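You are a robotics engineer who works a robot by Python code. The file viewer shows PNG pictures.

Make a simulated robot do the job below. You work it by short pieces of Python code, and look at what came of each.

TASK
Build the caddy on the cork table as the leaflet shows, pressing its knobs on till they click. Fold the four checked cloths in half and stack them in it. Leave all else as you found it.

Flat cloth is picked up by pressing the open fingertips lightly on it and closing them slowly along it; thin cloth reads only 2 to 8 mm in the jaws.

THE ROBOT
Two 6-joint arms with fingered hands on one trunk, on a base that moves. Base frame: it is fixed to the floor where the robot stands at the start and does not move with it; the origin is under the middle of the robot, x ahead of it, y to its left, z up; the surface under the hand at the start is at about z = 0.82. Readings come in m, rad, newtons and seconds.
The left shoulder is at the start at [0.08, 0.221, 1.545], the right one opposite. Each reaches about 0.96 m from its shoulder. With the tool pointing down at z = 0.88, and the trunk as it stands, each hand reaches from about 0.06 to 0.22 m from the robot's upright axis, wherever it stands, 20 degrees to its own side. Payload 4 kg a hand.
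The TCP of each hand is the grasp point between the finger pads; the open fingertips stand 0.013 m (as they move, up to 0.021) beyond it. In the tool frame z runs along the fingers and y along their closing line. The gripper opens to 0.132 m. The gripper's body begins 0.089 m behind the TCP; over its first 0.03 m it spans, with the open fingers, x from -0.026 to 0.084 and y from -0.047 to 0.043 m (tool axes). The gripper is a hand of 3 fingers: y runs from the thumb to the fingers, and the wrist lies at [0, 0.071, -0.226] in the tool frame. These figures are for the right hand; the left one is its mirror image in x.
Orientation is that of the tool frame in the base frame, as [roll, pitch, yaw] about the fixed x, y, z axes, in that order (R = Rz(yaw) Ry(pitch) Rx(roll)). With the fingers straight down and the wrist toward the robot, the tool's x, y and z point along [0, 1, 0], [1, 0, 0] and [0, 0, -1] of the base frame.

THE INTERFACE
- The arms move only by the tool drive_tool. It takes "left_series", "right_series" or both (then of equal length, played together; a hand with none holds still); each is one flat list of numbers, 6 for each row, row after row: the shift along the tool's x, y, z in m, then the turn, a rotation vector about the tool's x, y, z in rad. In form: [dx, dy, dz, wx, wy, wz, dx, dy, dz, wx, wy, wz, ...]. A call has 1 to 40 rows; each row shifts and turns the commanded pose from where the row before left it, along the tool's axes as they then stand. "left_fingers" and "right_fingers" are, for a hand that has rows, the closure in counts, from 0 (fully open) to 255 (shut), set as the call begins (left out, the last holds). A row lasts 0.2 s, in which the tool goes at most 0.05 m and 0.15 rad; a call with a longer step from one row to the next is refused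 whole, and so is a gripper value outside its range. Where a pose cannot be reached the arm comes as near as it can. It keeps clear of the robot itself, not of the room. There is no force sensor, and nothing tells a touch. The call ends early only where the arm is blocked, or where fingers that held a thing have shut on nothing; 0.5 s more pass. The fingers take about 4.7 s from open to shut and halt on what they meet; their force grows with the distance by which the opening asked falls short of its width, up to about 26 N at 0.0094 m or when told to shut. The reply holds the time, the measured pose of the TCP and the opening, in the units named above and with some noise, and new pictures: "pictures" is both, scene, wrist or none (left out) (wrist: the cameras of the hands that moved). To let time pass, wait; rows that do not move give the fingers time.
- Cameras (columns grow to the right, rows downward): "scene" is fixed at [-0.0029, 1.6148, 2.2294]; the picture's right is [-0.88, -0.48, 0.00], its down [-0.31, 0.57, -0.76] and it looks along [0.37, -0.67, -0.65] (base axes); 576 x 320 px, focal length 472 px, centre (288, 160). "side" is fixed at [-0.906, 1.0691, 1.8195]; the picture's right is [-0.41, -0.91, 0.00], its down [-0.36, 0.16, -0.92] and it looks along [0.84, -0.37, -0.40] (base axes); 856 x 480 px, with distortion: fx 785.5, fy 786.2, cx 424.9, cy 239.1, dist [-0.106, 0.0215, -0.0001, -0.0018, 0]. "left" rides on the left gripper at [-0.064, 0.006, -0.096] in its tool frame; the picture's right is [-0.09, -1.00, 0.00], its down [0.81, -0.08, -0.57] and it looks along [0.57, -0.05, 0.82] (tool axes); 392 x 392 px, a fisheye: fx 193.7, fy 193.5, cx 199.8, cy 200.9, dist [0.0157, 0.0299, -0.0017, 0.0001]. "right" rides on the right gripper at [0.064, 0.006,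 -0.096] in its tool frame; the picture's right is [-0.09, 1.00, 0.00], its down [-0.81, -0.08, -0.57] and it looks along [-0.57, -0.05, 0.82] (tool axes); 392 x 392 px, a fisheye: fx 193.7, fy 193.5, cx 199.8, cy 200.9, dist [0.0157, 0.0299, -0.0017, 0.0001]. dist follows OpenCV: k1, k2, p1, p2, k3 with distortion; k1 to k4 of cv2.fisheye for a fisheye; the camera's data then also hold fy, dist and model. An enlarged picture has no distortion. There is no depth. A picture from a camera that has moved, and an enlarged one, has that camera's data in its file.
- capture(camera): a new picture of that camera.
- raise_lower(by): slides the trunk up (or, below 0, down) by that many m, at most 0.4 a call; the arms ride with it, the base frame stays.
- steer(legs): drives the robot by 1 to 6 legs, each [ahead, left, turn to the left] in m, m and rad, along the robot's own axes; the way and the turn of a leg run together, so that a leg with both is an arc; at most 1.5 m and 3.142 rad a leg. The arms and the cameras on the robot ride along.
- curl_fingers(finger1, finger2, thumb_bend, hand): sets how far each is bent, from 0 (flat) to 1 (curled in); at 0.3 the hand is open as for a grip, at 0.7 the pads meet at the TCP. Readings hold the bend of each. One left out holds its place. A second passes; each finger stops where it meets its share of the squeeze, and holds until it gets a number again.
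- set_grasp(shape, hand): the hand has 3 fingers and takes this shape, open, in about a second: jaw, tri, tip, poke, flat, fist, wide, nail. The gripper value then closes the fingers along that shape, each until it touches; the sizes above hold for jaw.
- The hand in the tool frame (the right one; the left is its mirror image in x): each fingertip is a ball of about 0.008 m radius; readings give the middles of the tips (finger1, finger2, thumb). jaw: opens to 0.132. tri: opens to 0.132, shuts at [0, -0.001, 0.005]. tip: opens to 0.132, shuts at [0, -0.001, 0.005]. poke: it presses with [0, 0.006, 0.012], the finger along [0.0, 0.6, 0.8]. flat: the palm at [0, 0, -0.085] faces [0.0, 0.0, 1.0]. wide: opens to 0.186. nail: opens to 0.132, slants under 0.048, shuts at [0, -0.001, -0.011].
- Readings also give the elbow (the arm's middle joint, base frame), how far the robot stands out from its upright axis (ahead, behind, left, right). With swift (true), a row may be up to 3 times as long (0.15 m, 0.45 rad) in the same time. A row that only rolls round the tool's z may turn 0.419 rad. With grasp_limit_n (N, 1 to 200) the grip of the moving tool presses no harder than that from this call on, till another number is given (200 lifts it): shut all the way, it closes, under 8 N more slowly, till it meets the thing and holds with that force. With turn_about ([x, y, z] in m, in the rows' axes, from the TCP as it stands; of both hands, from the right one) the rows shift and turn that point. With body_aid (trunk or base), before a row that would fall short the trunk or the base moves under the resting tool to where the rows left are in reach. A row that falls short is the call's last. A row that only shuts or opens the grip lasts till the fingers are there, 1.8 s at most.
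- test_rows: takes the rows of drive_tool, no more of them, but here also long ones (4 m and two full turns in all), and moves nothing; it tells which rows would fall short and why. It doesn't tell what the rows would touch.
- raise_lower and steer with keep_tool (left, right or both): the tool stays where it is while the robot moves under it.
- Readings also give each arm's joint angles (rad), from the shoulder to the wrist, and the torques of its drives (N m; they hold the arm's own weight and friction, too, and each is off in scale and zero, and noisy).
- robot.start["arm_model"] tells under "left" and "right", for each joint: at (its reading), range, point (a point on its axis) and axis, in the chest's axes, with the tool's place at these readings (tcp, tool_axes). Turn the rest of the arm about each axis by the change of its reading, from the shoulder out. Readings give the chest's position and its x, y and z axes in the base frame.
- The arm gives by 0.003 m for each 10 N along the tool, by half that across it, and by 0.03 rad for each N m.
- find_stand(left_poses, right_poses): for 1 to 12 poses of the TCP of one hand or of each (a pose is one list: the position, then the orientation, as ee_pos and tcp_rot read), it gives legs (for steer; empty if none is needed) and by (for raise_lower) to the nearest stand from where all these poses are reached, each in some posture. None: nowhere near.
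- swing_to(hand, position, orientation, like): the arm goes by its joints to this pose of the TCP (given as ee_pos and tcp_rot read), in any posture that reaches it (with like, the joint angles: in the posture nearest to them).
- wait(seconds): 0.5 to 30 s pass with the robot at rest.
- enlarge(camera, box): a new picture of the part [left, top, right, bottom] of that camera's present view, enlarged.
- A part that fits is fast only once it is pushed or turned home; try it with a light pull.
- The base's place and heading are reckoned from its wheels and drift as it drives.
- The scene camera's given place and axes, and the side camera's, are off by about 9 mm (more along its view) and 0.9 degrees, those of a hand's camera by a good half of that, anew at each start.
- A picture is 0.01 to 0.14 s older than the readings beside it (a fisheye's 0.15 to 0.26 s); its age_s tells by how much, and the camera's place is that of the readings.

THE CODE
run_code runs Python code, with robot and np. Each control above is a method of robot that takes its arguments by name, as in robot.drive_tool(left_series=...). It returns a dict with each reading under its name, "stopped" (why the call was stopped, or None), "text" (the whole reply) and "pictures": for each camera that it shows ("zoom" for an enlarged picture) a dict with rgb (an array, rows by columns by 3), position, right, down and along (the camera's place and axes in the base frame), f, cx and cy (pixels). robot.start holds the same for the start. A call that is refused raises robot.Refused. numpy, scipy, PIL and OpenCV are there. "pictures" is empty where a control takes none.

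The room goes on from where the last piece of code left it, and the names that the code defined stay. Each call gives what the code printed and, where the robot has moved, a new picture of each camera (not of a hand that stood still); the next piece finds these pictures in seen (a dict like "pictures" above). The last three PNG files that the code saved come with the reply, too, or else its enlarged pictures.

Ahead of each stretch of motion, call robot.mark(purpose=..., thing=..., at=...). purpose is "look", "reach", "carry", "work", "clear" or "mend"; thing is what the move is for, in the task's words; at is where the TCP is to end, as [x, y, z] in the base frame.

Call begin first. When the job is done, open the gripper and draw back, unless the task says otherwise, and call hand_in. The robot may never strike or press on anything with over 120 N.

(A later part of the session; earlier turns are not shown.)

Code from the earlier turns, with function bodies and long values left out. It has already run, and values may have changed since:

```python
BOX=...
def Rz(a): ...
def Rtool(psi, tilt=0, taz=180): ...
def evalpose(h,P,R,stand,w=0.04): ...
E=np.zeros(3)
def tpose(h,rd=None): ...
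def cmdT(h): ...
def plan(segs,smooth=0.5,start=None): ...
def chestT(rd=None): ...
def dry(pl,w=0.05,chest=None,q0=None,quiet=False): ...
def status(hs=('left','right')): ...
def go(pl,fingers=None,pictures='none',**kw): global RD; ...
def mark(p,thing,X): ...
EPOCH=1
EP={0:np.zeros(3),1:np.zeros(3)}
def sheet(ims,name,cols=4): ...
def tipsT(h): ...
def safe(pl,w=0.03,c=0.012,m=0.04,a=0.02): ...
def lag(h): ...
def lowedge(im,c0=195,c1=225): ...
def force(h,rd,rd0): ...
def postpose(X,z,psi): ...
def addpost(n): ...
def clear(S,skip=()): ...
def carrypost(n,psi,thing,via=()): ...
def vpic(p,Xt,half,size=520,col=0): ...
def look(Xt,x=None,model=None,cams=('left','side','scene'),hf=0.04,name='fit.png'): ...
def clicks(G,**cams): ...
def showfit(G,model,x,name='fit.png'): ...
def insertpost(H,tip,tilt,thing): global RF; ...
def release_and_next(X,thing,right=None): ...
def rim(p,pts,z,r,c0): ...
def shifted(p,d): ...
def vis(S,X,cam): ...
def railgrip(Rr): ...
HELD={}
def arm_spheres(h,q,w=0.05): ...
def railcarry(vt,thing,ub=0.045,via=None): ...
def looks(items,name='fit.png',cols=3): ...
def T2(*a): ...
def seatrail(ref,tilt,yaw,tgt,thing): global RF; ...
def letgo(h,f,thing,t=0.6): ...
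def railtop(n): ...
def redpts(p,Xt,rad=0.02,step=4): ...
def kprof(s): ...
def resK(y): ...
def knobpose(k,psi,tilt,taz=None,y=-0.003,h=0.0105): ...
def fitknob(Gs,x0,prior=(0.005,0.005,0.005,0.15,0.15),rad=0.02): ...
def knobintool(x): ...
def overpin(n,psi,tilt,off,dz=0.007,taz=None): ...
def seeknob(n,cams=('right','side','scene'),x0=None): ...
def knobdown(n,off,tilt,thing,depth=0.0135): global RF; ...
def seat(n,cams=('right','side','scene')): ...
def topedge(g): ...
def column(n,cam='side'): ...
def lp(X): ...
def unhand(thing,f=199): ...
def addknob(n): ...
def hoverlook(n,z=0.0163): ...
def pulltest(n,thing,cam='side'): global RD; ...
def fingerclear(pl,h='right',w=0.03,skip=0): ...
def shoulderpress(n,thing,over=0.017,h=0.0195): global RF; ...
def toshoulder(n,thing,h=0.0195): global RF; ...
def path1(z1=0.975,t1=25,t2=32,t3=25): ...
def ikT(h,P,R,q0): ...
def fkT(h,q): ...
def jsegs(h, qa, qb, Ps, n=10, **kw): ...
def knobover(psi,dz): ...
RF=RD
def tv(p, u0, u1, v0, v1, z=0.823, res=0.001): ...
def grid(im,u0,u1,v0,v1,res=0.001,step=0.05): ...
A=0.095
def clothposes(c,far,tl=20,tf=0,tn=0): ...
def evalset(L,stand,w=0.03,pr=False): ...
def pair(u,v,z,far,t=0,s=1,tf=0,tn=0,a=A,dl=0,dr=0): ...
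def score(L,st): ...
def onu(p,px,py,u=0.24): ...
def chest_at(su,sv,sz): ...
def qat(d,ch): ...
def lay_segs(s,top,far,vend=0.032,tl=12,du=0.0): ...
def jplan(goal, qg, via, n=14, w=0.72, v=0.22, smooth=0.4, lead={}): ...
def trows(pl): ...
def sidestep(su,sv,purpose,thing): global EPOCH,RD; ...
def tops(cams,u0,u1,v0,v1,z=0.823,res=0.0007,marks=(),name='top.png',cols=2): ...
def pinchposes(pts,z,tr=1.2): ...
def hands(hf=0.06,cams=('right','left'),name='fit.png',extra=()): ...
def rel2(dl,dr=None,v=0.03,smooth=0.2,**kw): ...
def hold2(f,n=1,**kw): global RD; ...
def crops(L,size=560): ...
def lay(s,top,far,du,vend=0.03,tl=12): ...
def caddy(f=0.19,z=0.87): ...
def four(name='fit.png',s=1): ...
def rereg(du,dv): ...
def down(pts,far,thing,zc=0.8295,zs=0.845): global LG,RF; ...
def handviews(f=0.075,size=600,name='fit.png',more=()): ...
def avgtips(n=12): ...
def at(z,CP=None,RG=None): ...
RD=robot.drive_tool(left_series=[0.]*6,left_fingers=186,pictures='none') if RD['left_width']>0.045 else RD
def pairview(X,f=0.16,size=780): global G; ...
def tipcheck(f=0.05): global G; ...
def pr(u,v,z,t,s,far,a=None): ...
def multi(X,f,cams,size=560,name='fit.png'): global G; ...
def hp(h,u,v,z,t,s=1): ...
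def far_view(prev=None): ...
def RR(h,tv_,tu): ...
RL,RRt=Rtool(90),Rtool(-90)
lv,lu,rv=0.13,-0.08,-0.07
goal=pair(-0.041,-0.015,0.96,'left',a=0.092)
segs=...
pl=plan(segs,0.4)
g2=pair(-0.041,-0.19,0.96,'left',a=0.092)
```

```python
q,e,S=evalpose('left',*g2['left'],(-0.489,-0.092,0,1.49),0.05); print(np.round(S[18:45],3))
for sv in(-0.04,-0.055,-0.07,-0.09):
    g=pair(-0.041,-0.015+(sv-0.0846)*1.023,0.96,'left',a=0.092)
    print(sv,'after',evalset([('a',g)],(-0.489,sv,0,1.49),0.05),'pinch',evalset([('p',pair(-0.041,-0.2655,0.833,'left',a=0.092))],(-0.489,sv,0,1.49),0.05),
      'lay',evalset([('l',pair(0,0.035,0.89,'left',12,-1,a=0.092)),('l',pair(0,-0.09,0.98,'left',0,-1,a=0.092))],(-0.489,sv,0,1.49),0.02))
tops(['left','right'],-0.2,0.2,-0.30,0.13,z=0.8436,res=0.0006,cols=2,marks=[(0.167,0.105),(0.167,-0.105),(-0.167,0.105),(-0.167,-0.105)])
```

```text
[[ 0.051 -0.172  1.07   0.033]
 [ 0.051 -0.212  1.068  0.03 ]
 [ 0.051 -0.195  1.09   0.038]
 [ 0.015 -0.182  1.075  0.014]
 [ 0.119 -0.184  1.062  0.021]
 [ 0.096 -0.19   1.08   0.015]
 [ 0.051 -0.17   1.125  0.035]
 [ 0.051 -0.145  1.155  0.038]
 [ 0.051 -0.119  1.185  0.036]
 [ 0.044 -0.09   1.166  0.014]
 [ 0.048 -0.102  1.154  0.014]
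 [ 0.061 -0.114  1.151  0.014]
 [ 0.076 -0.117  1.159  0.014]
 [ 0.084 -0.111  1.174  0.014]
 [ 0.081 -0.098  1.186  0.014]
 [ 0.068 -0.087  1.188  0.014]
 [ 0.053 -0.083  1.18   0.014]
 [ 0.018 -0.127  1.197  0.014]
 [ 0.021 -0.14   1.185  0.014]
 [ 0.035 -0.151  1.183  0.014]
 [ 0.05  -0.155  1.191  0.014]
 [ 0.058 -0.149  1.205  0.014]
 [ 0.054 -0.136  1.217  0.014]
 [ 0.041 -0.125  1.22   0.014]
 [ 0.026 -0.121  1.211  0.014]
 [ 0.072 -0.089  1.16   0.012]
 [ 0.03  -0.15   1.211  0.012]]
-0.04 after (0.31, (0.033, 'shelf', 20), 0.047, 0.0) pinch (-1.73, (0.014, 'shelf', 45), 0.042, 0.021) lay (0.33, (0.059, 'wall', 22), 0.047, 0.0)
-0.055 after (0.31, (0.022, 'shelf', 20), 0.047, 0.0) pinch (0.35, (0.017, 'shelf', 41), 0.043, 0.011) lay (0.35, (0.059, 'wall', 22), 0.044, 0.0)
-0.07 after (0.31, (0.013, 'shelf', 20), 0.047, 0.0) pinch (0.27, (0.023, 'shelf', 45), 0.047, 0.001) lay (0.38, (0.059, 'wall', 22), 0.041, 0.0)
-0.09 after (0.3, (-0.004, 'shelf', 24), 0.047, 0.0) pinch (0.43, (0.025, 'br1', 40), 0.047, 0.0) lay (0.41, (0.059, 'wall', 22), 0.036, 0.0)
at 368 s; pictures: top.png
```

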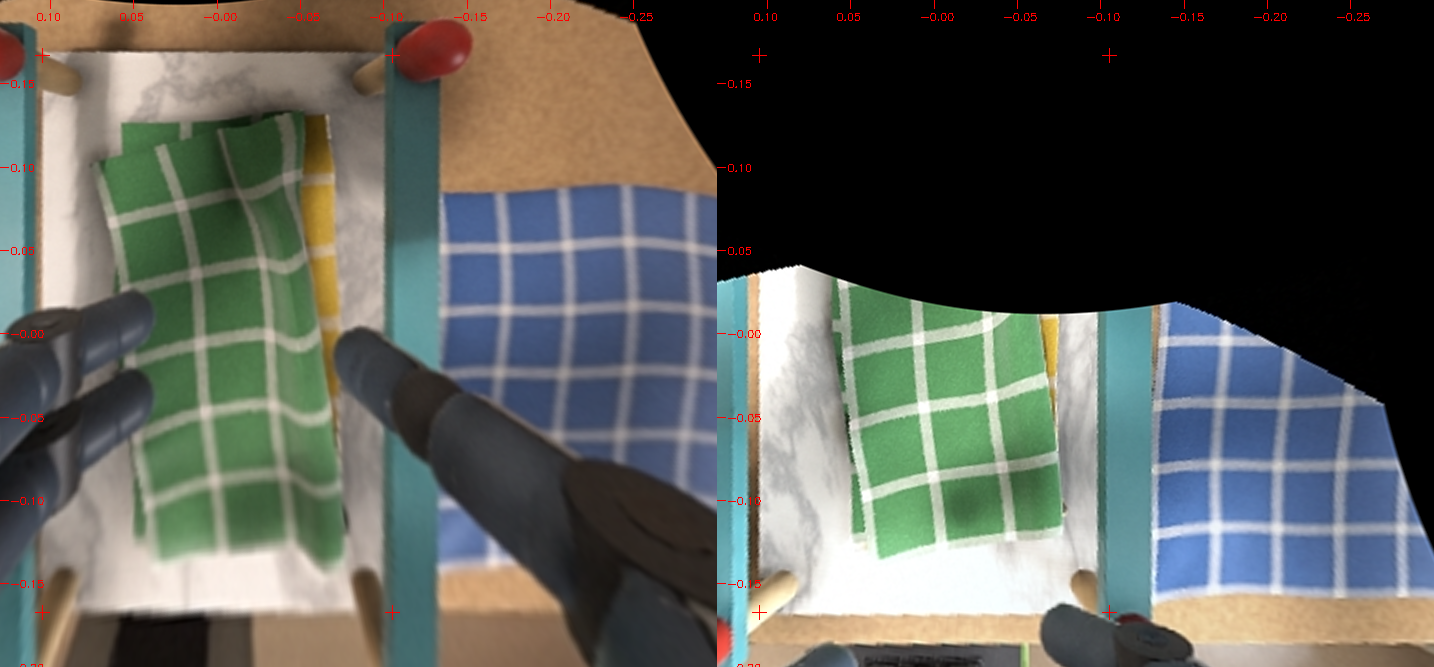

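```python
def sidekeep(su,sv,purpose,thing):
    global RD,EPOCH
    c,C=chestT(); d=np.array([su-c[0],sv-c[1],0]); hd=np.degrees(np.arctan2(C[1,0],C[0,0])); leg=(d@Rz(hd))[:2]
    mark(purpose,thing,tpose('right')[0])
    RD=robot.steer(legs=[[float(leg[0]),float(leg[1]),0.0]],keep_tool='both'); print(RD['stopped'],RD['time']); print(RD['text'][:400])
    EPOCH+=1; EP[EPOCH]=E.copy()
    c2,C2=chestT(); print(np.round(c2,4),round(np.degrees(np.arctan2(C2[1,0],C2[0,0])),2)); status(['left','right'])
for sv in np.linspace(0.085,-0.1,6):
    print(round(sv,3),evalset([('a',{h:cmdT(h) for h in('left','right')})],(-0.489,sv,0,1.49),0.05))
c0=chestT()[0].copy()
sidekeep(-0.489,-0.092,'reach','blue cloth')
tops(['left','right'],-0.2,0.2,-0.30,0.13,z=0.8436,res=0.0006,cols=2,marks=[(0.167,0.105),(0.167,-0.105),(-0.167,0.105),(-0.167,-0.105)])
```

```text
0.085 (0.31, (0.1, 'wall', 22), 0.047, 0.0)
0.048 (0.38, (0.1, 'wall', 22), 0.047, 0.0)
0.011 (0.45, (0.1, 'wall', 22), 0.047, 0.0)
-0.026 (0.43, (0.1, 'wall', 22), 0.04, 0.0)
-0.063 (0.38, (0.1, 'wall', 22), 0.029, 0.0)
-0.1 (0.33, (0.1, 'wall', 22), 0.015, 0.0)
None 372.1
time: 372.1
left_ee_pos: [0.5934, 0.5308, 0.9598]
left_tcp_rot: [3.14, 0.004, -2.758]
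left_width: 0.0502
left_shape: jaw
left_bend: [0.55, 0.55, 0.55]
left_fingertips: [[-0.012, 0.0328, 0.0053], [0.0121, 0.0331, 0.005], [0.0003, -0.0338, 0.0047]]
left_joint angles: [-0.154, 0.237, 0.0, 1.595, 0.688, -1.67, 1.855]
left_joint torques: [0.36, 14.24, -1.12, 6.75, 0.51, 0.04, 0.13]
left_elbow: [0.233, 
[-0.4906 -0.0916  1.4902] -0.28
left T [ 0.0501 -0.0152  0.9598] off cmd mm [-0.9 -0.2 -0.2] deg [ 0.09 -0.23 -0.17] w 0.0502 tq [0.36, 14.24, -1.12, 6.75, 0.51, 0.04, 0.13]
right T [-0.134  -0.0179  0.9603] off cmd mm [-1.  -2.9  0.3] deg [0.03 0.23 0.03] w 0.0498 tq [-1.22, 9.24, -0.32, 5.72, 0.28, 0.59, 0.1]
at 372 s; pictures: scene, side, top.png
```

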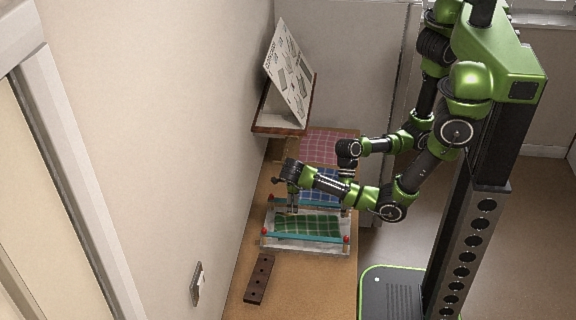

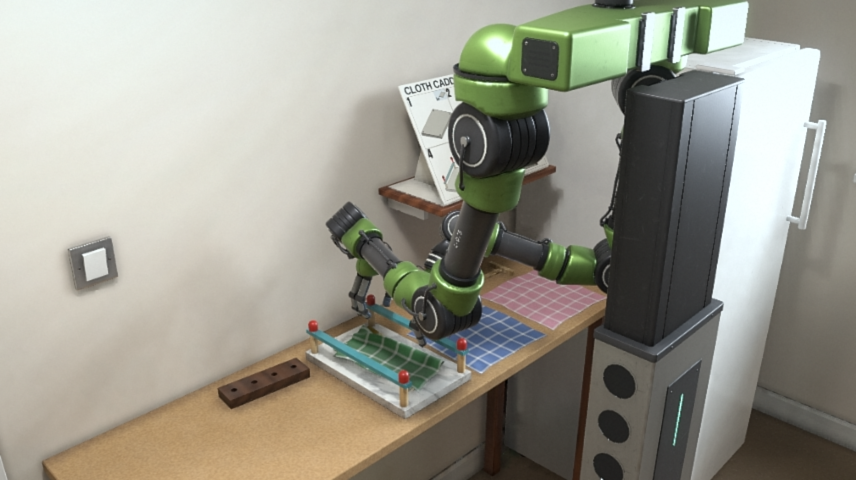

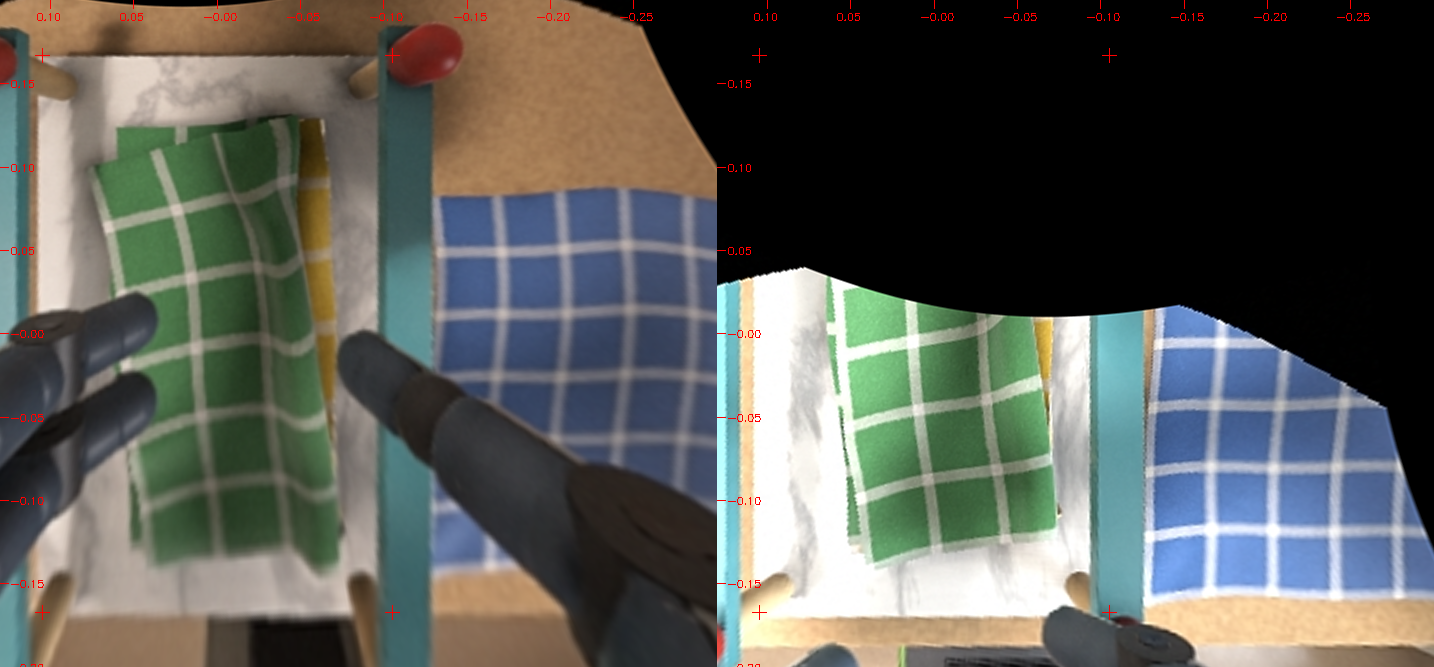

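```python
rereg(-0.0017,0.0023)
def P2(v,z,t=0,s=1,u=-0.041,a=0.092): return pair(u,v,z,'left',t,s,a=a)
end={'left':(np.array([0.051,-0.2685,0.852]),Rtool(90,0.6,-90)),'right':(np.array([-0.133,-0.2625,0.852]),Rtool(-90,1.0,90))}
for v1,z1,v2,z2,v3,z3,t in((-0.145,0.955,-0.195,0.895,-0.235,0.86,0),(-0.15,0.955,-0.20,0.90,-0.24,0.862,4),(-0.155,0.955,-0.21,0.90,-0.245,0.862,6)):
    pl=plan([dict(P2(v1,z1,t),v=0.2),dict(P2(v2,z2,t),v=0.16),dict(P2(v3,z3,t/2),v=0.12),dict(end,v=0.08)],0.3)
    dry(pl,0.05); fingerclear(pl,'left',0.05); fingerclear(pl,'right',0.05); print()
```

```text
left rows 12 margin (0.34, 'j', 6, 0) clear (0.006, 'shelf', 41, 11) err 0 dq 0.11 end [-0.61  0.61  0.69  0.68 -0.98  1.89]
right rows 12 margin (0.41, 'j', 6, 12) clear (0.075, 'postH4', 19, 7) err 0 dq 0.1 end [ 0.04 -0.26  1.83  0.68 -1.6   1.53]
between arms (0.018, 50, 20, 0)
fingers to caddy (0.03, 'railR', 5)
fingers to caddy (0.012, 'postH4', 4)

left rows 12 margin (0.34, 'j', 6, 0) clear (0.006, 'shelf', 41, 11) err 0 dq 0.12 end [-0.61  0.61  0.69  0.68 -0.98  1.89]
right rows 12 margin (0.41, 'j', 6, 5) clear (0.075, 'postH4', 19, 7) err 0 dq 0.09 end [ 0.04 -0.26  1.83  0.68 -1.6   1.53]
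between arms (0.018, 50, 20, 0)
fingers to caddy (0.033, 'railR', 5)
fingers to caddy (0.012, 'postH4', 4)

left rows 12 margin (0.34, 'j', 6, 0) clear (0.006, 'shelf', 41, 11) err 0 dq 0.12 end [-0.61  0.61  0.69  0.68 -0.98  1.89]
right rows 12 margin (0.39, 'j', 6, 5) clear (0.079, 'postH4', 19, 7) err 0 dq 0.09 end [ 0.04 -0.26  1.83  0.68 -1.6   1.53]
between arms (0.018, 50, 20, 0)
fingers to caddy (0.035, 'railR', 4)
fingers to caddy (0.012, 'postH4', 4)
at 372 s; pictures: none, as the robot has not moved
```

```python
end={'left':(np.array([0.051,-0.2655,0.844]),Rtool(90,0.0,-90)),'right':(np.array([-0.133,-0.2625,0.844]),Rtool(-90,1.0,90))}
pl=plan([dict(P2(-0.07,0.968,3),v=0.2),dict(P2(-0.155,0.958,6),v=0.2),dict(P2(-0.205,0.895,6),v=0.16),dict(P2(-0.238,0.853,4),v=0.12),dict(end,v=0.07)],0.3)
fingerclear(pl,'left',0.05); fingerclear(pl,'right',0.05); trows(pl)
if safe(pl,0.05,a=0.015):
    mark('reach','blue cloth',end['right'][0]); go(pl)
    tops(['left','right'],-0.19,0.11,-0.42,-0.11,z=0.823,res=0.0004,cols=2,marks=[tuple(t[:2]) for h in('left','right') for t in tipsT(h)])
    for h in('left','right'): print(np.round(tipsT(h),4).tolist())
```

```text
fingers to caddy (0.037, 'railR', 5)
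fingers to caddy (0.016, 'postH4', 4)
every row is in reach
left fingertips at the last pose, as now bent (base frame): [[0.684, 0.334, 0.838], [0.662, 0.325, 0.838], [0.698, 0.268, 0.839]]
right fingertips at the last pose, as now bent (base frame): [[0.539, 0.204, 0.839], [0.517, 0.195, 0.839], [0.503, 0.262, 0.839]]
left rows 12 margin (0.34, 'j', 6, 0) clear (0.016, 'shelf', 41, 11) err 0 dq 0.12 end [-0.6   0.62  0.66  0.7  -0.96  1.85]
right rows 12 margin (0.39, 'j', 6, 4) clear (0.071, 'postH4', 19, 7) err 0 dq 0.09 end [ 0.04 -0.26  1.8   0.68 -1.58  1.52]
between arms (0.018, 50, 20, 0)
left T [ 0.0501 -0.267   0.8432] off cmd mm [-0.9 -1.5 -0.8] deg [ 0.09 -0.11 -0.17] w 0.0502 tq [0.53, 19.95, -0.97, 6.26, 0.56, 0.21, 0.09]
right T [-0.1338 -0.2669  0.844 ] off cmd mm [-0.8 -4.4  0. ] deg [0.11 0.23 0.03] w 0.0498 tq [-1.46, 5.23, -0.36, 5.62, 0.27, 0.19, 0.14]
[[0.0622, -0.2342, 0.838], [0.0381, -0.2339, 0.8382], [0.0497, -0.3008, 0.8384]]
[[-0.1219, -0.3003, 0.8389], [-0.1455, -0.3002, 0.8396], [-0.1337, -0.2331, 0.8394]]
at 375 s; pictures: scene, right, left, side, top.png
```

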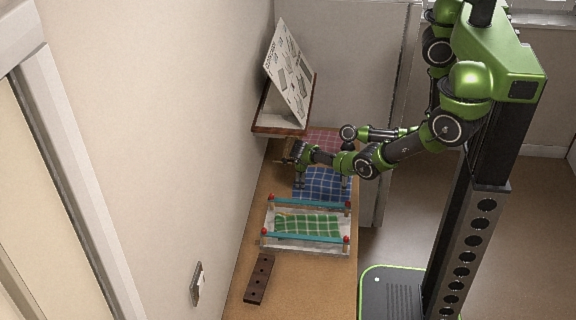

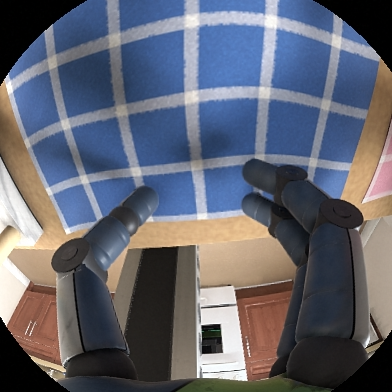

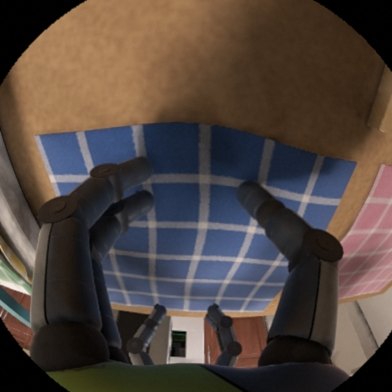

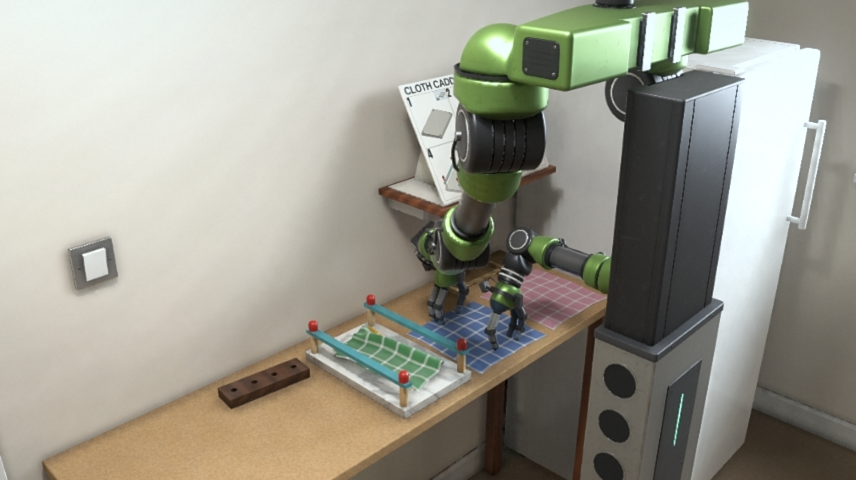

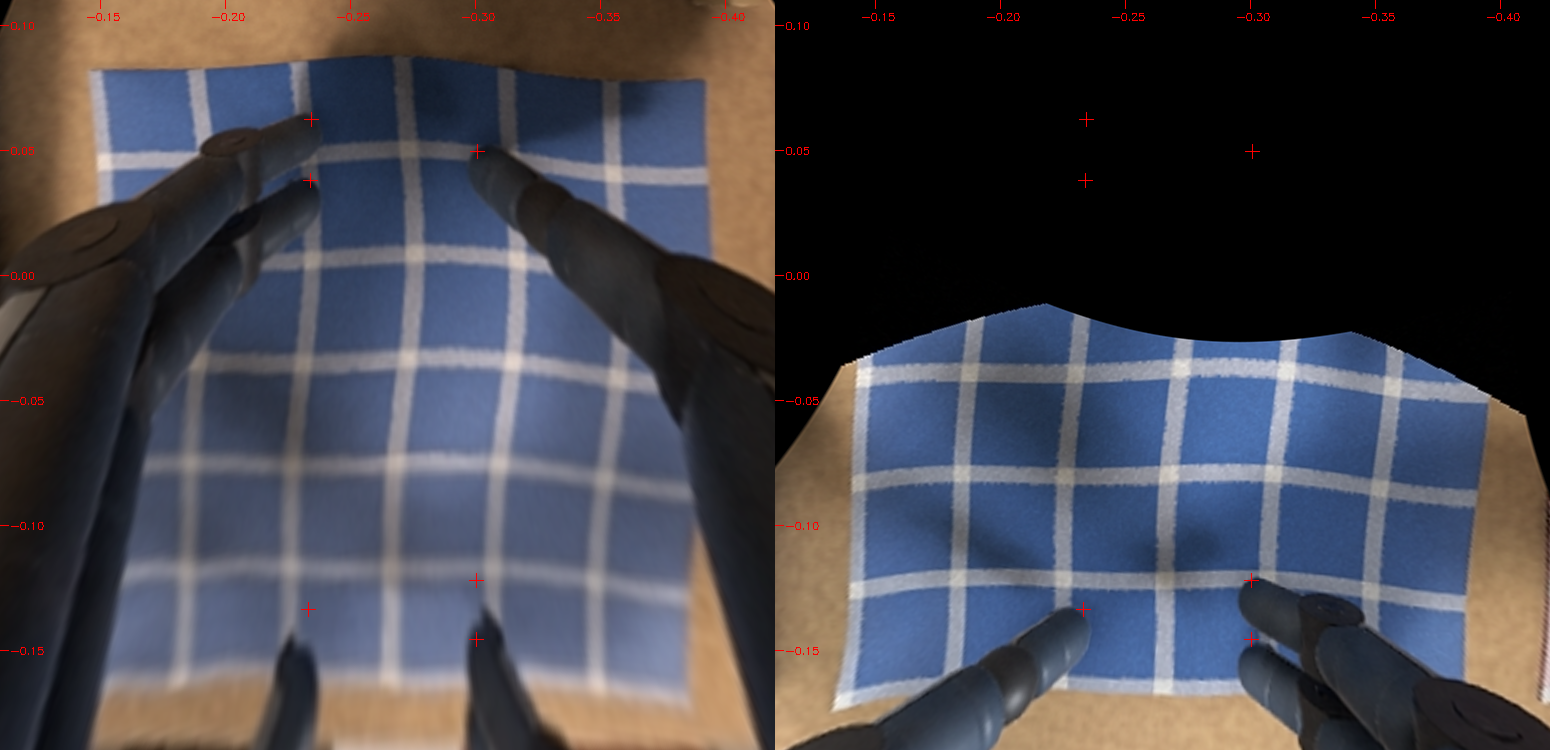

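```python
def press(pts,thing,zc=0.8322,tl=1.2,tr=1.6):
    global RF,LG
    RF=RD; LG={h:lag(h) for h in pts}
    R={'left':Rtool(90,tl,-90),'right':Rtool(-90,tr,90)}
    d1={h:(np.array([*pts[h],0.839])-lag(h)*[1,1,1],R[h]) for h in pts}; d2={h:(np.array([*pts[h],zc])-lag(h)*[1,1,1],R[h]) for h in pts}
    pl=plan([dict(d1,v=0.03),dict(d2,v=0.02)],0.2)
    if safe(pl,0.05):
        mark('reach',thing,d2['right'][0]); go(pl)
        for h in pts: print(h,'lag change',np.round((lag(h)-LG[h])*1000,1),'tips',np.round(tipsT(h),4).tolist(),'F',force(h,RD,RF))
def topB(vc=-0.265,res=0.0004): tops(['left','right'],-0.19,0.11,vc-0.155,vc+0.155,z=0.823,res=res,cols=2,marks=[tuple(t[:2]) for h in('left','right') for t in tipsT(h)])
press({'left':(0.0515,-0.272),'right':(-0.1335,-0.2612)},'blue cloth'); topB()
```

```text
left rows 4 margin (0.46, 'j', 4, 4) clear (0.016, 'shelf', 41, 0) err 0 dq 0.07 end [-0.61  0.68  0.5   0.72 -0.89  1.8 ]
right rows 4 margin (0.43, 'j', 6, 0) clear (0.088, 'table', 19, 4) err 0 dq 0.02 end [ 0.   -0.25  1.76  0.67 -1.53  1.53]
between arms (0.047, 21, 22, 0)
left T [ 0.0518 -0.2725  0.8349] off cmd mm [-0.6 -2.   1.9] deg [-0.42 -0.11 -0.17] w 0.0498 tq [0.96, 17.75, -0.52, 3.8, -0.02, 0.31, 0.11]
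right T [-0.1334 -0.2605  0.835 ] off cmd mm [-0.7 -3.7  2.8] deg [0.42 0.11 0.03] w 0.0496 tq [-0.77, 3.63, -0.37, 3.05, -0.16, 0.23, 0.06]
left lag change [ 0.3 -0.5  2.7] tips [[0.0639, -0.2397, 0.8301], [0.0398, -0.2393, 0.8303], [0.052, -0.3065, 0.8306]] F [3.6 7.1]
right lag change [0.1 0.7 2.8] tips [[-0.1214, -0.2939, 0.8301], [-0.145, -0.2938, 0.8307], [-0.1346, -0.2273, 0.8304]] F [5.7 7.6]
at 376 s; pictures: scene, right, left, side, top.png
```

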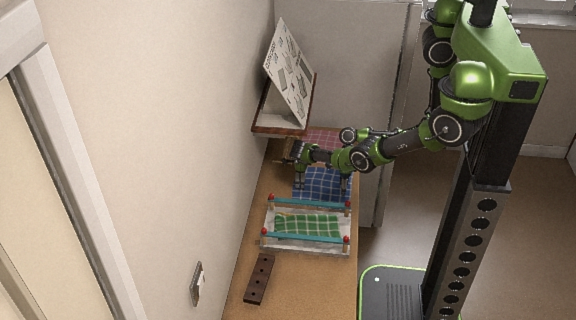

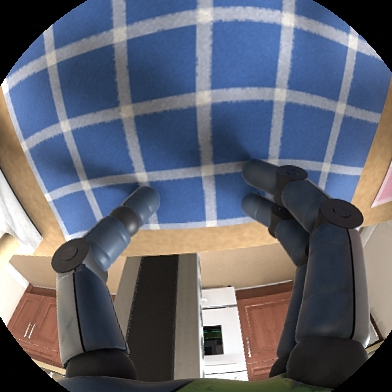

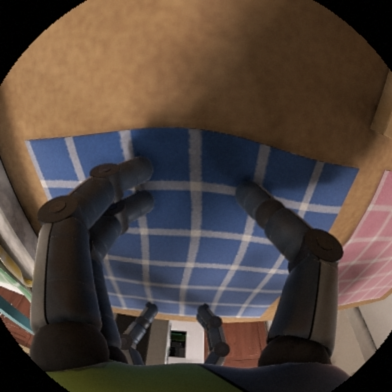

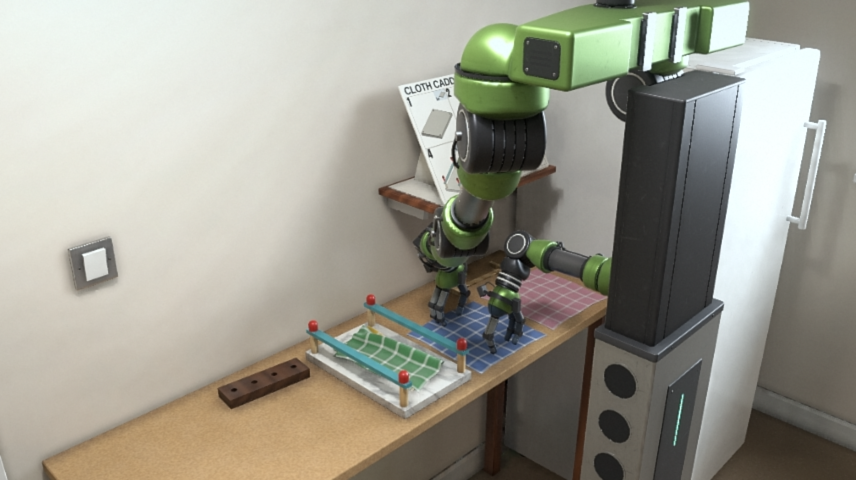

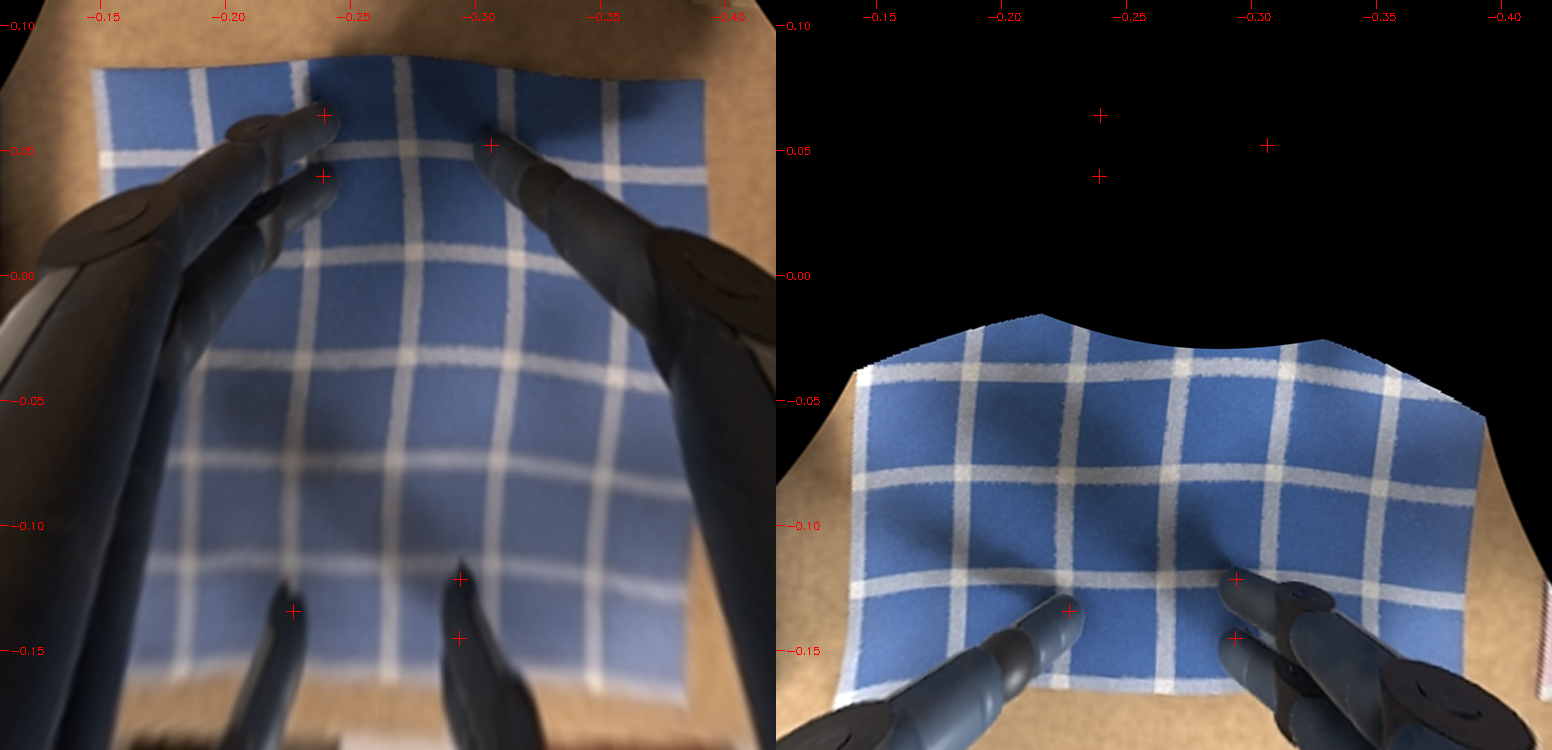

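```python
mark('work','blue cloth',tpose('right')[0]); hold2(195,1,grasp_limit_n=12); topB()
for h in('left','right'): print(np.round(tipsT(h),4).tolist(),force(h,RD,RF))
```

```text
left T [ 0.0522 -0.2712  0.8328] off cmd mm [-0.2 -0.7 -0.2] deg [-0.08  0.   -0.17] w 0.0244 tq [0.17, 19.49, -1.12, 5.41, 0.32, -0.12, 0.18]
right T [-0.1334 -0.2608  0.8332] off cmd mm [-0.7 -4.   1. ] deg [0.08 0.17 0.03] w 0.0228 tq [-1.12, 3.38, -0.37, 4.48, 0.23, 0.13, 0.15]
[[-0.0122, 0.0159, 0.0032], [0.0112, 0.0114, 0.0028], [0.0, -0.0169, 0.0007]] [[0.0122, 0.0151, 0.0038], [-0.0121, 0.0142, 0.0049], [-0.0005, -0.0165, 0.0021]] 377.8
[[0.0644, -0.2553, 0.8299], [0.041, -0.2597, 0.8302], [0.0521, -0.2881, 0.8318]] [0.8 2.5]
[[-0.1212, -0.276, 0.8298], [-0.1455, -0.2751, 0.8287], [-0.1339, -0.2443, 0.8307]] [6.6 3.4]
at 378 s; pictures: scene, right, left, side, top.png
```

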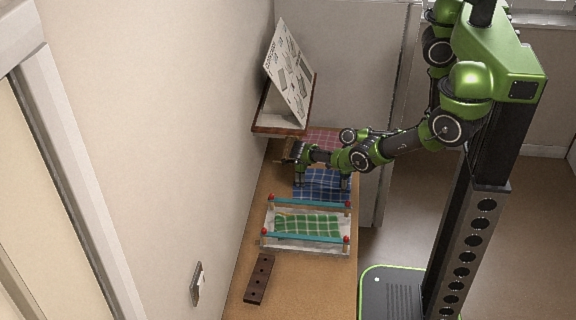

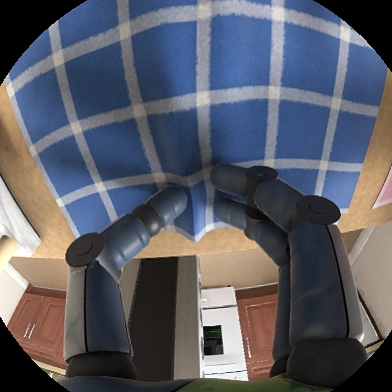

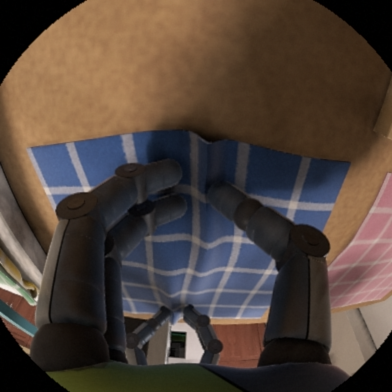

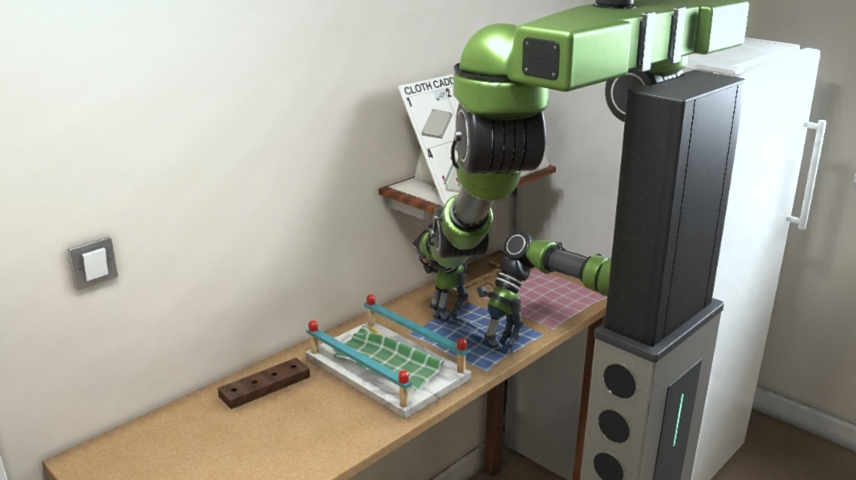

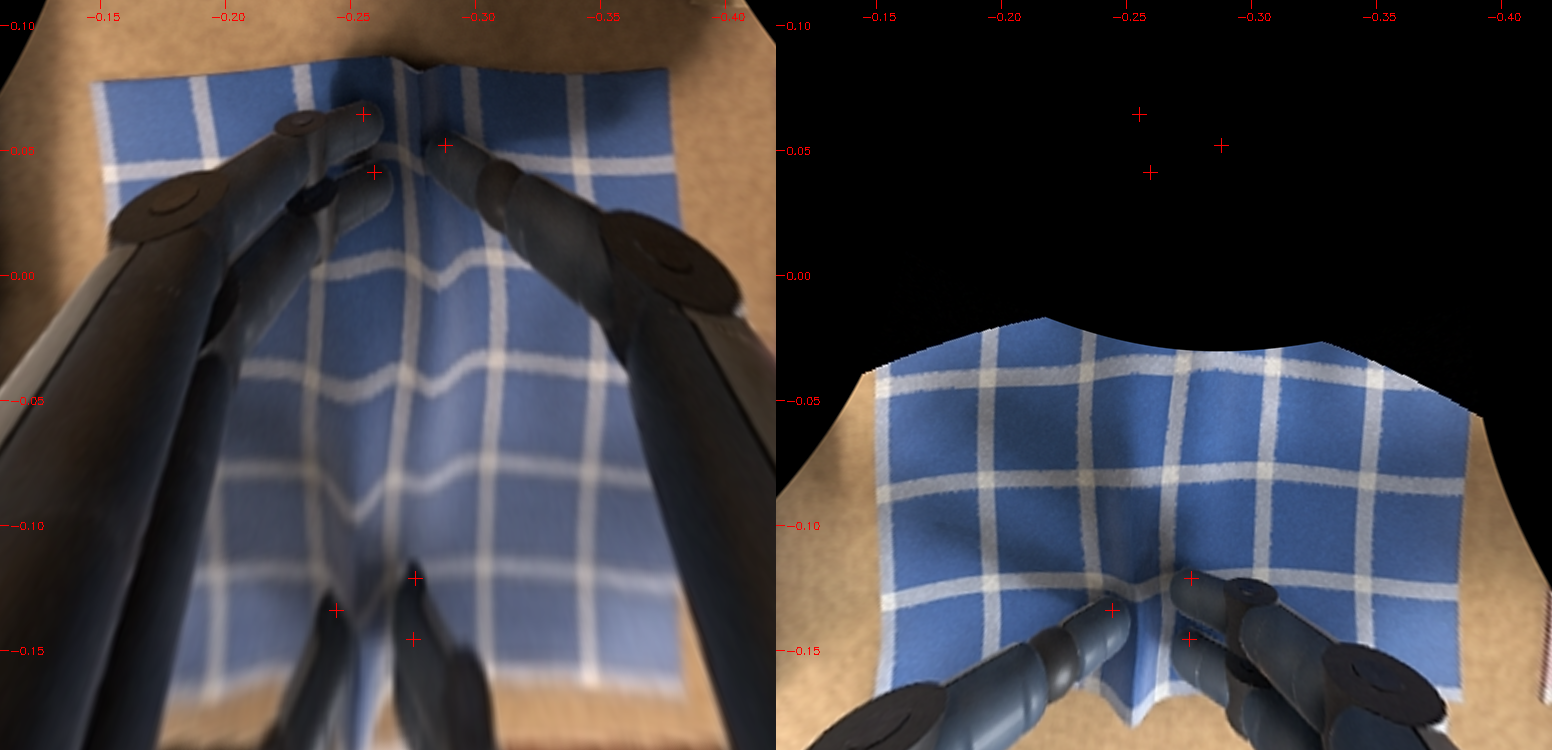

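```python
R={'left':Rtool(90,0.6,-90),'right':Rtool(-90,1.0,90)}
l0={h:lag(h)*[1,1,0] for h in R}
d1={h:(cmdT(h)[0]+[0,0,0.009],R[h]) for h in R}
d2={'left':(np.array([0.0525,-0.2655,0.842])-l0['left'],R['left']),'right':(np.array([-0.1335,-0.2675,0.842])-l0['right'],R['right'])}
pl=plan([dict(d1,v=0.04),dict(d2,v=0.03)],0.2)
if safe(pl,0.04):
    mark('mend','blue cloth',d2['right'][0]); go(pl,fingers={'left':184,'right':184}); topB()
    for h in('left','right'): print(np.round(tipsT(h),4).tolist())
```

```text
left rows 4 margin (0.45, 'j', 4, 0) clear (0.018, 'shelf', 42, 3) err 0 dq 0.06 end [-0.6   0.63  0.63  0.7  -0.95  1.84]
right rows 4 margin (0.43, 'j', 6, 4) clear (0.088, 'table', 19, 0) err 0 dq 0.02 end [ 0.04 -0.26  1.79  0.68 -1.57  1.52]
between arms (0.047, 21, 22, 0)
left T [ 0.0519 -0.2668  0.8411] off cmd mm [-0.8 -2.  -0.9] deg [ 0.12 -0.   -0.17] w 0.036 tq [0.66, 19.5, -0.92, 5.9, 0.5, 0.02, 0.07]
right T [-0.1338 -0.2673  0.8416] off cmd mm [-1.  -3.8 -0.4] deg [0.11 0.29 0.03] w 0.0352 tq [-0.76, 5.15, -0.23, 5.72, 0.3, 0.11, 0.09]
[[0.0643, -0.2408, 0.8366], [0.0398, -0.2409, 0.8363], [0.0521, -0.2949, 0.8367]]
[[-0.1222, -0.2934, 0.8368], [-0.1459, -0.2932, 0.8373], [-0.1345, -0.2404, 0.8376]]
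at 379 s; pictures: scene, right, left, side, top.png
```

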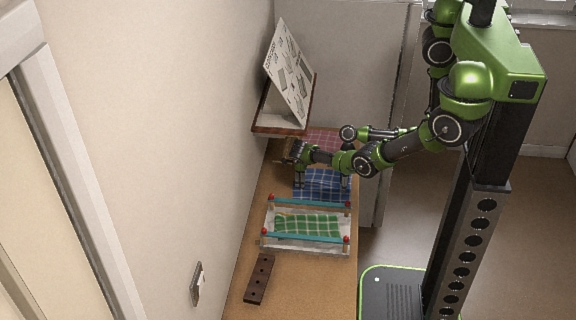

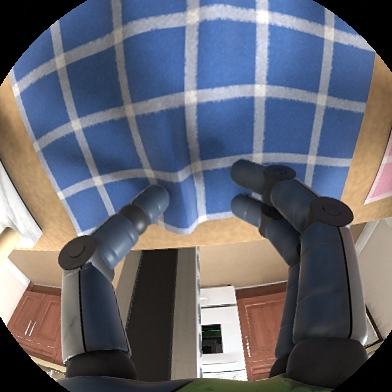

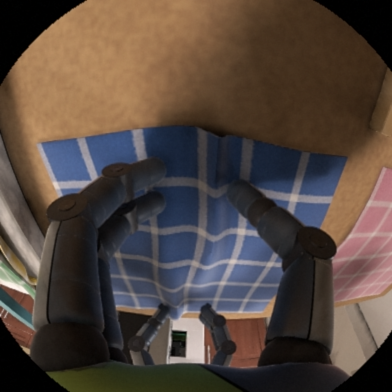

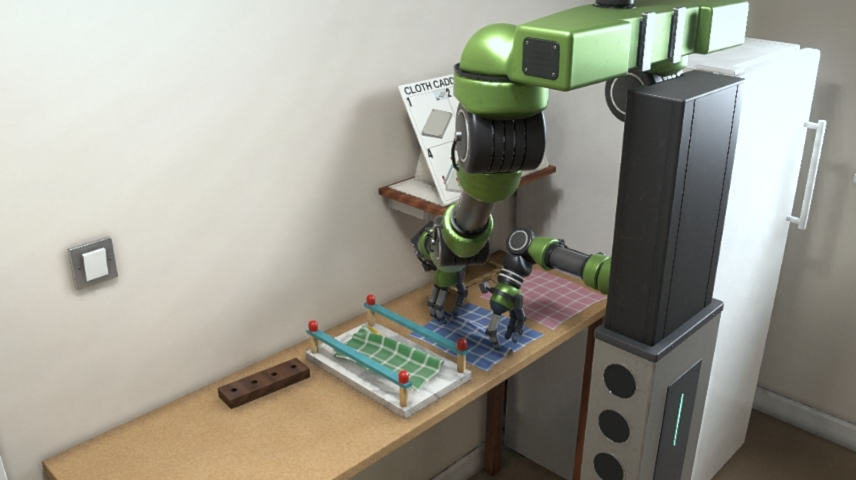

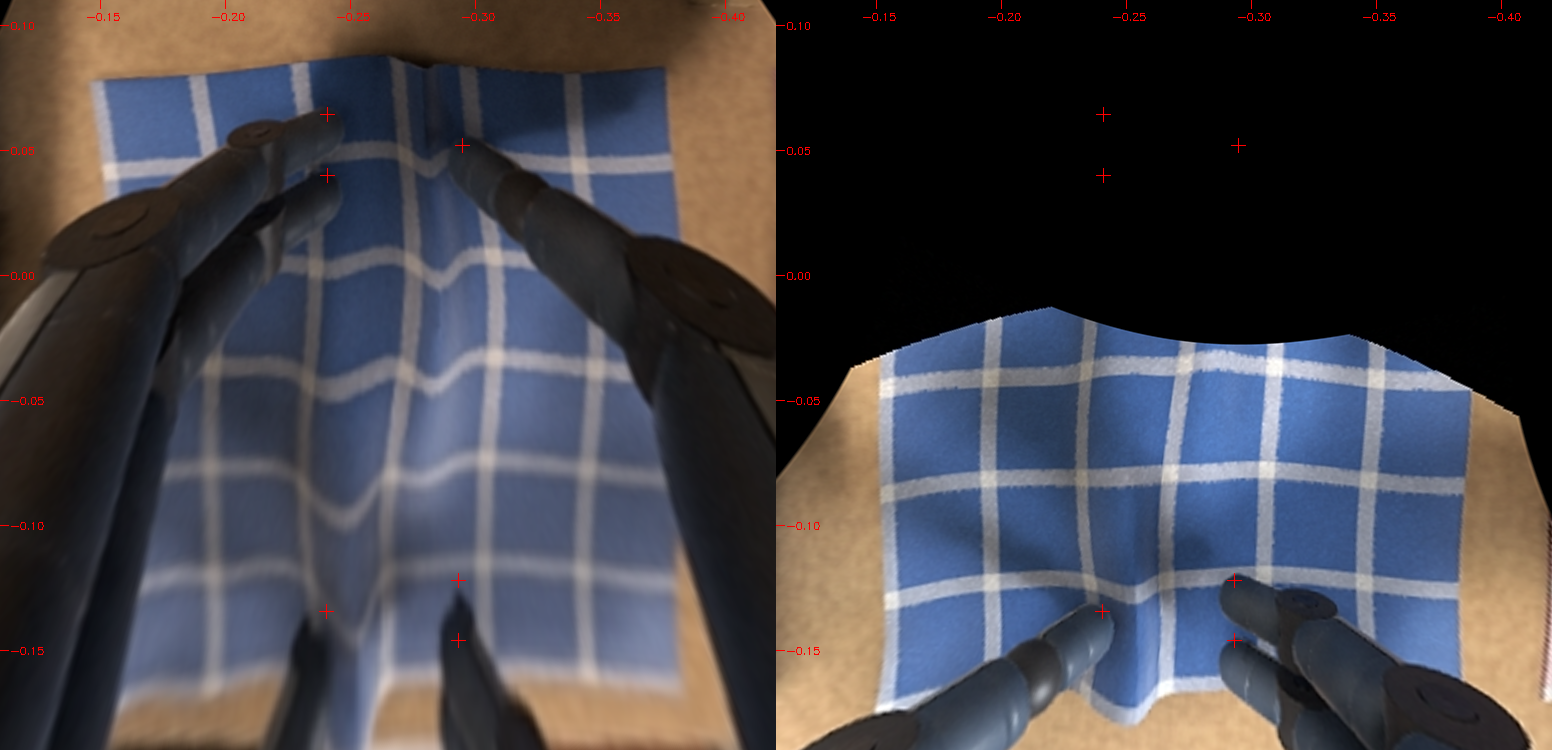

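```python
press({'left':(0.052,-0.2645),'right':(-0.1338,-0.2682)},'blue cloth',zc=0.8326,tl=0.6,tr=1.0)
mark('work','blue cloth',tpose('right')[0]); hold2(212,1,grasp_limit_n=12); topB()
for h in('left','right'): print(np.round(tipsT(h),4).tolist(),force(h,RD,RF))
```

```text
left rows 4 margin (0.54, 'j', 4, 4) clear (0.018, 'shelf', 42, 0) err 0 dq 0.02 end [-0.59  0.64  0.57  0.72 -0.92  1.81]
right rows 4 margin (0.43, 'j', 6, 0) clear (0.089, 'table', 18, 4) err 0 dq 0.01 end [ 0.04 -0.25  1.76  0.68 -1.55  1.5 ]
between arms (0.048, 21, 22, 0)
left T [ 0.0514 -0.2645  0.8351] off cmd mm [-1.3 -2.   1.6] deg [-0.11  0.   -0.23] w 0.0362 tq [1.23, 18.42, -0.45, 4.77, -0.03, 0.53, -0.06]
right T [-0.1341 -0.2677  0.8352] off cmd mm [-1.3 -3.3  2.2] deg [0.22 0.23 0.02] w 0.0356 tq [-0.88, 4.67, -0.39, 3.83, 0.05, 0.45, -0.03]
left lag change [-0.6 -0.   2.5] tips [[0.0639, -0.2385, 0.8305], [0.0393, -0.2386, 0.8302], [0.051, -0.2915, 0.8313]] F [1.8 3.2]
right lag change [-0.3  0.5  2.6] tips [[-0.123, -0.2935, 0.8293], [-0.1462, -0.2936, 0.8308], [-0.1349, -0.2407, 0.8312]] F [1.7 5.6]
left T [ 0.052  -0.2641  0.8331] off cmd mm [-0.7 -1.6 -0.4] deg [ 0.12 -0.   -0.17] w 0.0172 tq [-0.05, 19.54, -0.51, 5.75, 0.38, 0.0, 0.14]
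right T [-0.1341 -0.2686  0.8333] off cmd mm [-1.3 -4.2  0.3] deg [0.11 0.23 0.03] w 0.0152 tq [-1.27, 3.77, -0.32, 4.73, 0.28, 0.09, 0.14]
[[-0.0122, 0.0126, 0.0031], [0.012, 0.0119, 0.0035], [0.0, -0.0128, 0.0014]] [[0.012, 0.0105, 0.0039], [-0.0125, 0.0119, 0.0042], [0.0008, -0.0119, 0.0015]] 381.7
[[0.0643, -0.2515, 0.8302], [0.0401, -0.2521, 0.8298], [0.052, -0.2769, 0.8315]] [-0.1  0.4]
[[-0.1221, -0.2791, 0.8295], [-0.1466, -0.2806, 0.8293], [-0.1333, -0.2567, 0.8316]] [5. 3.]
at 382 s; pictures: scene, right, left, side, top.png
```

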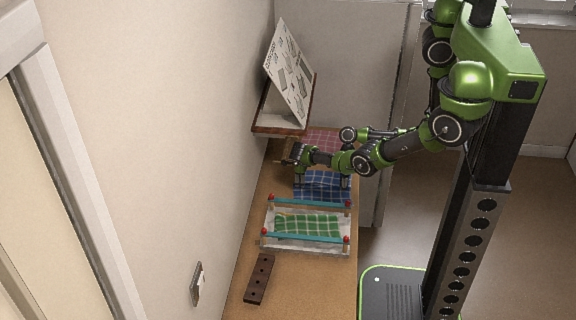

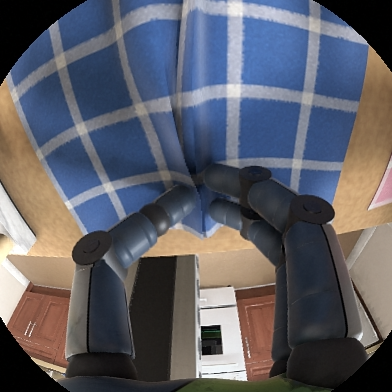

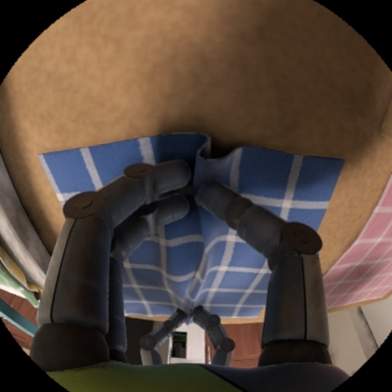

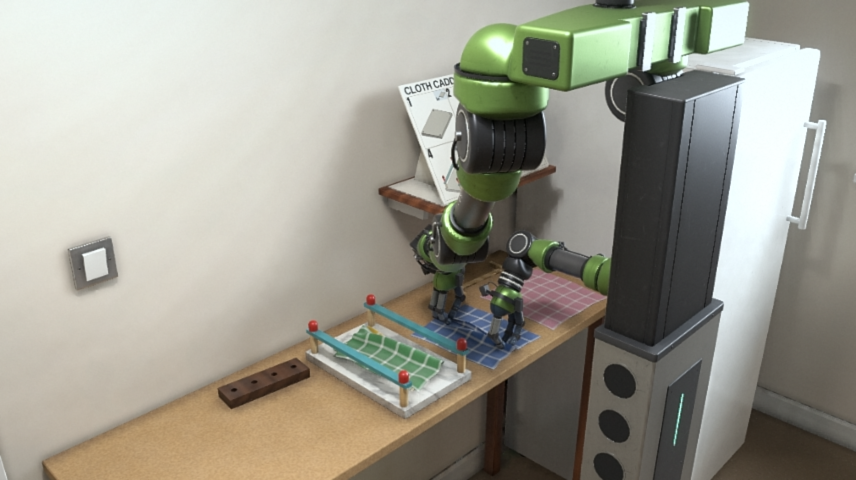

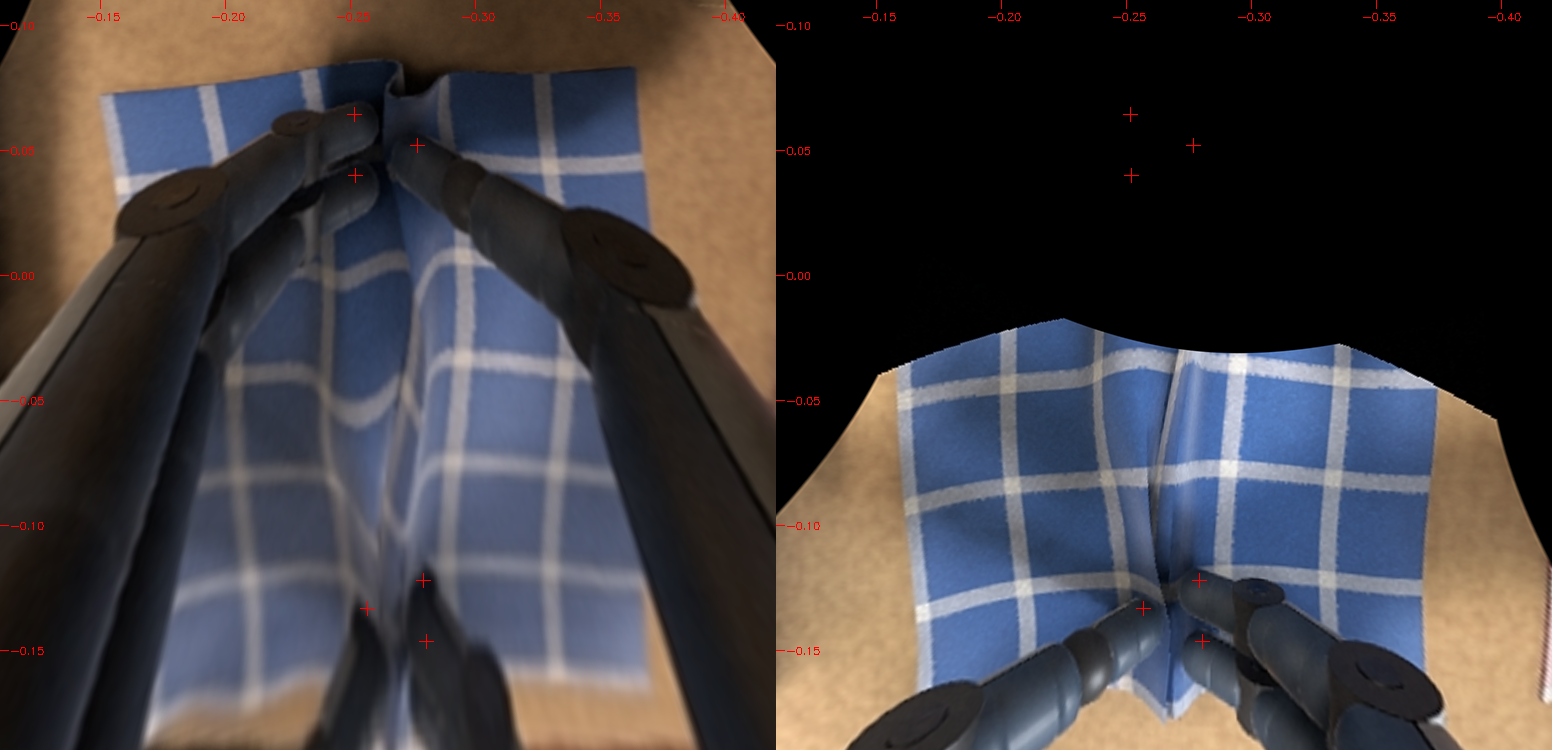

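```python
handviews(f=0.06,size=640,more=[('side',[-0.04,-0.265,0.835],0.14),('scene',[-0.04,-0.265,0.835],0.14)])
```

```text
at 382 s; pictures: fit.png
```

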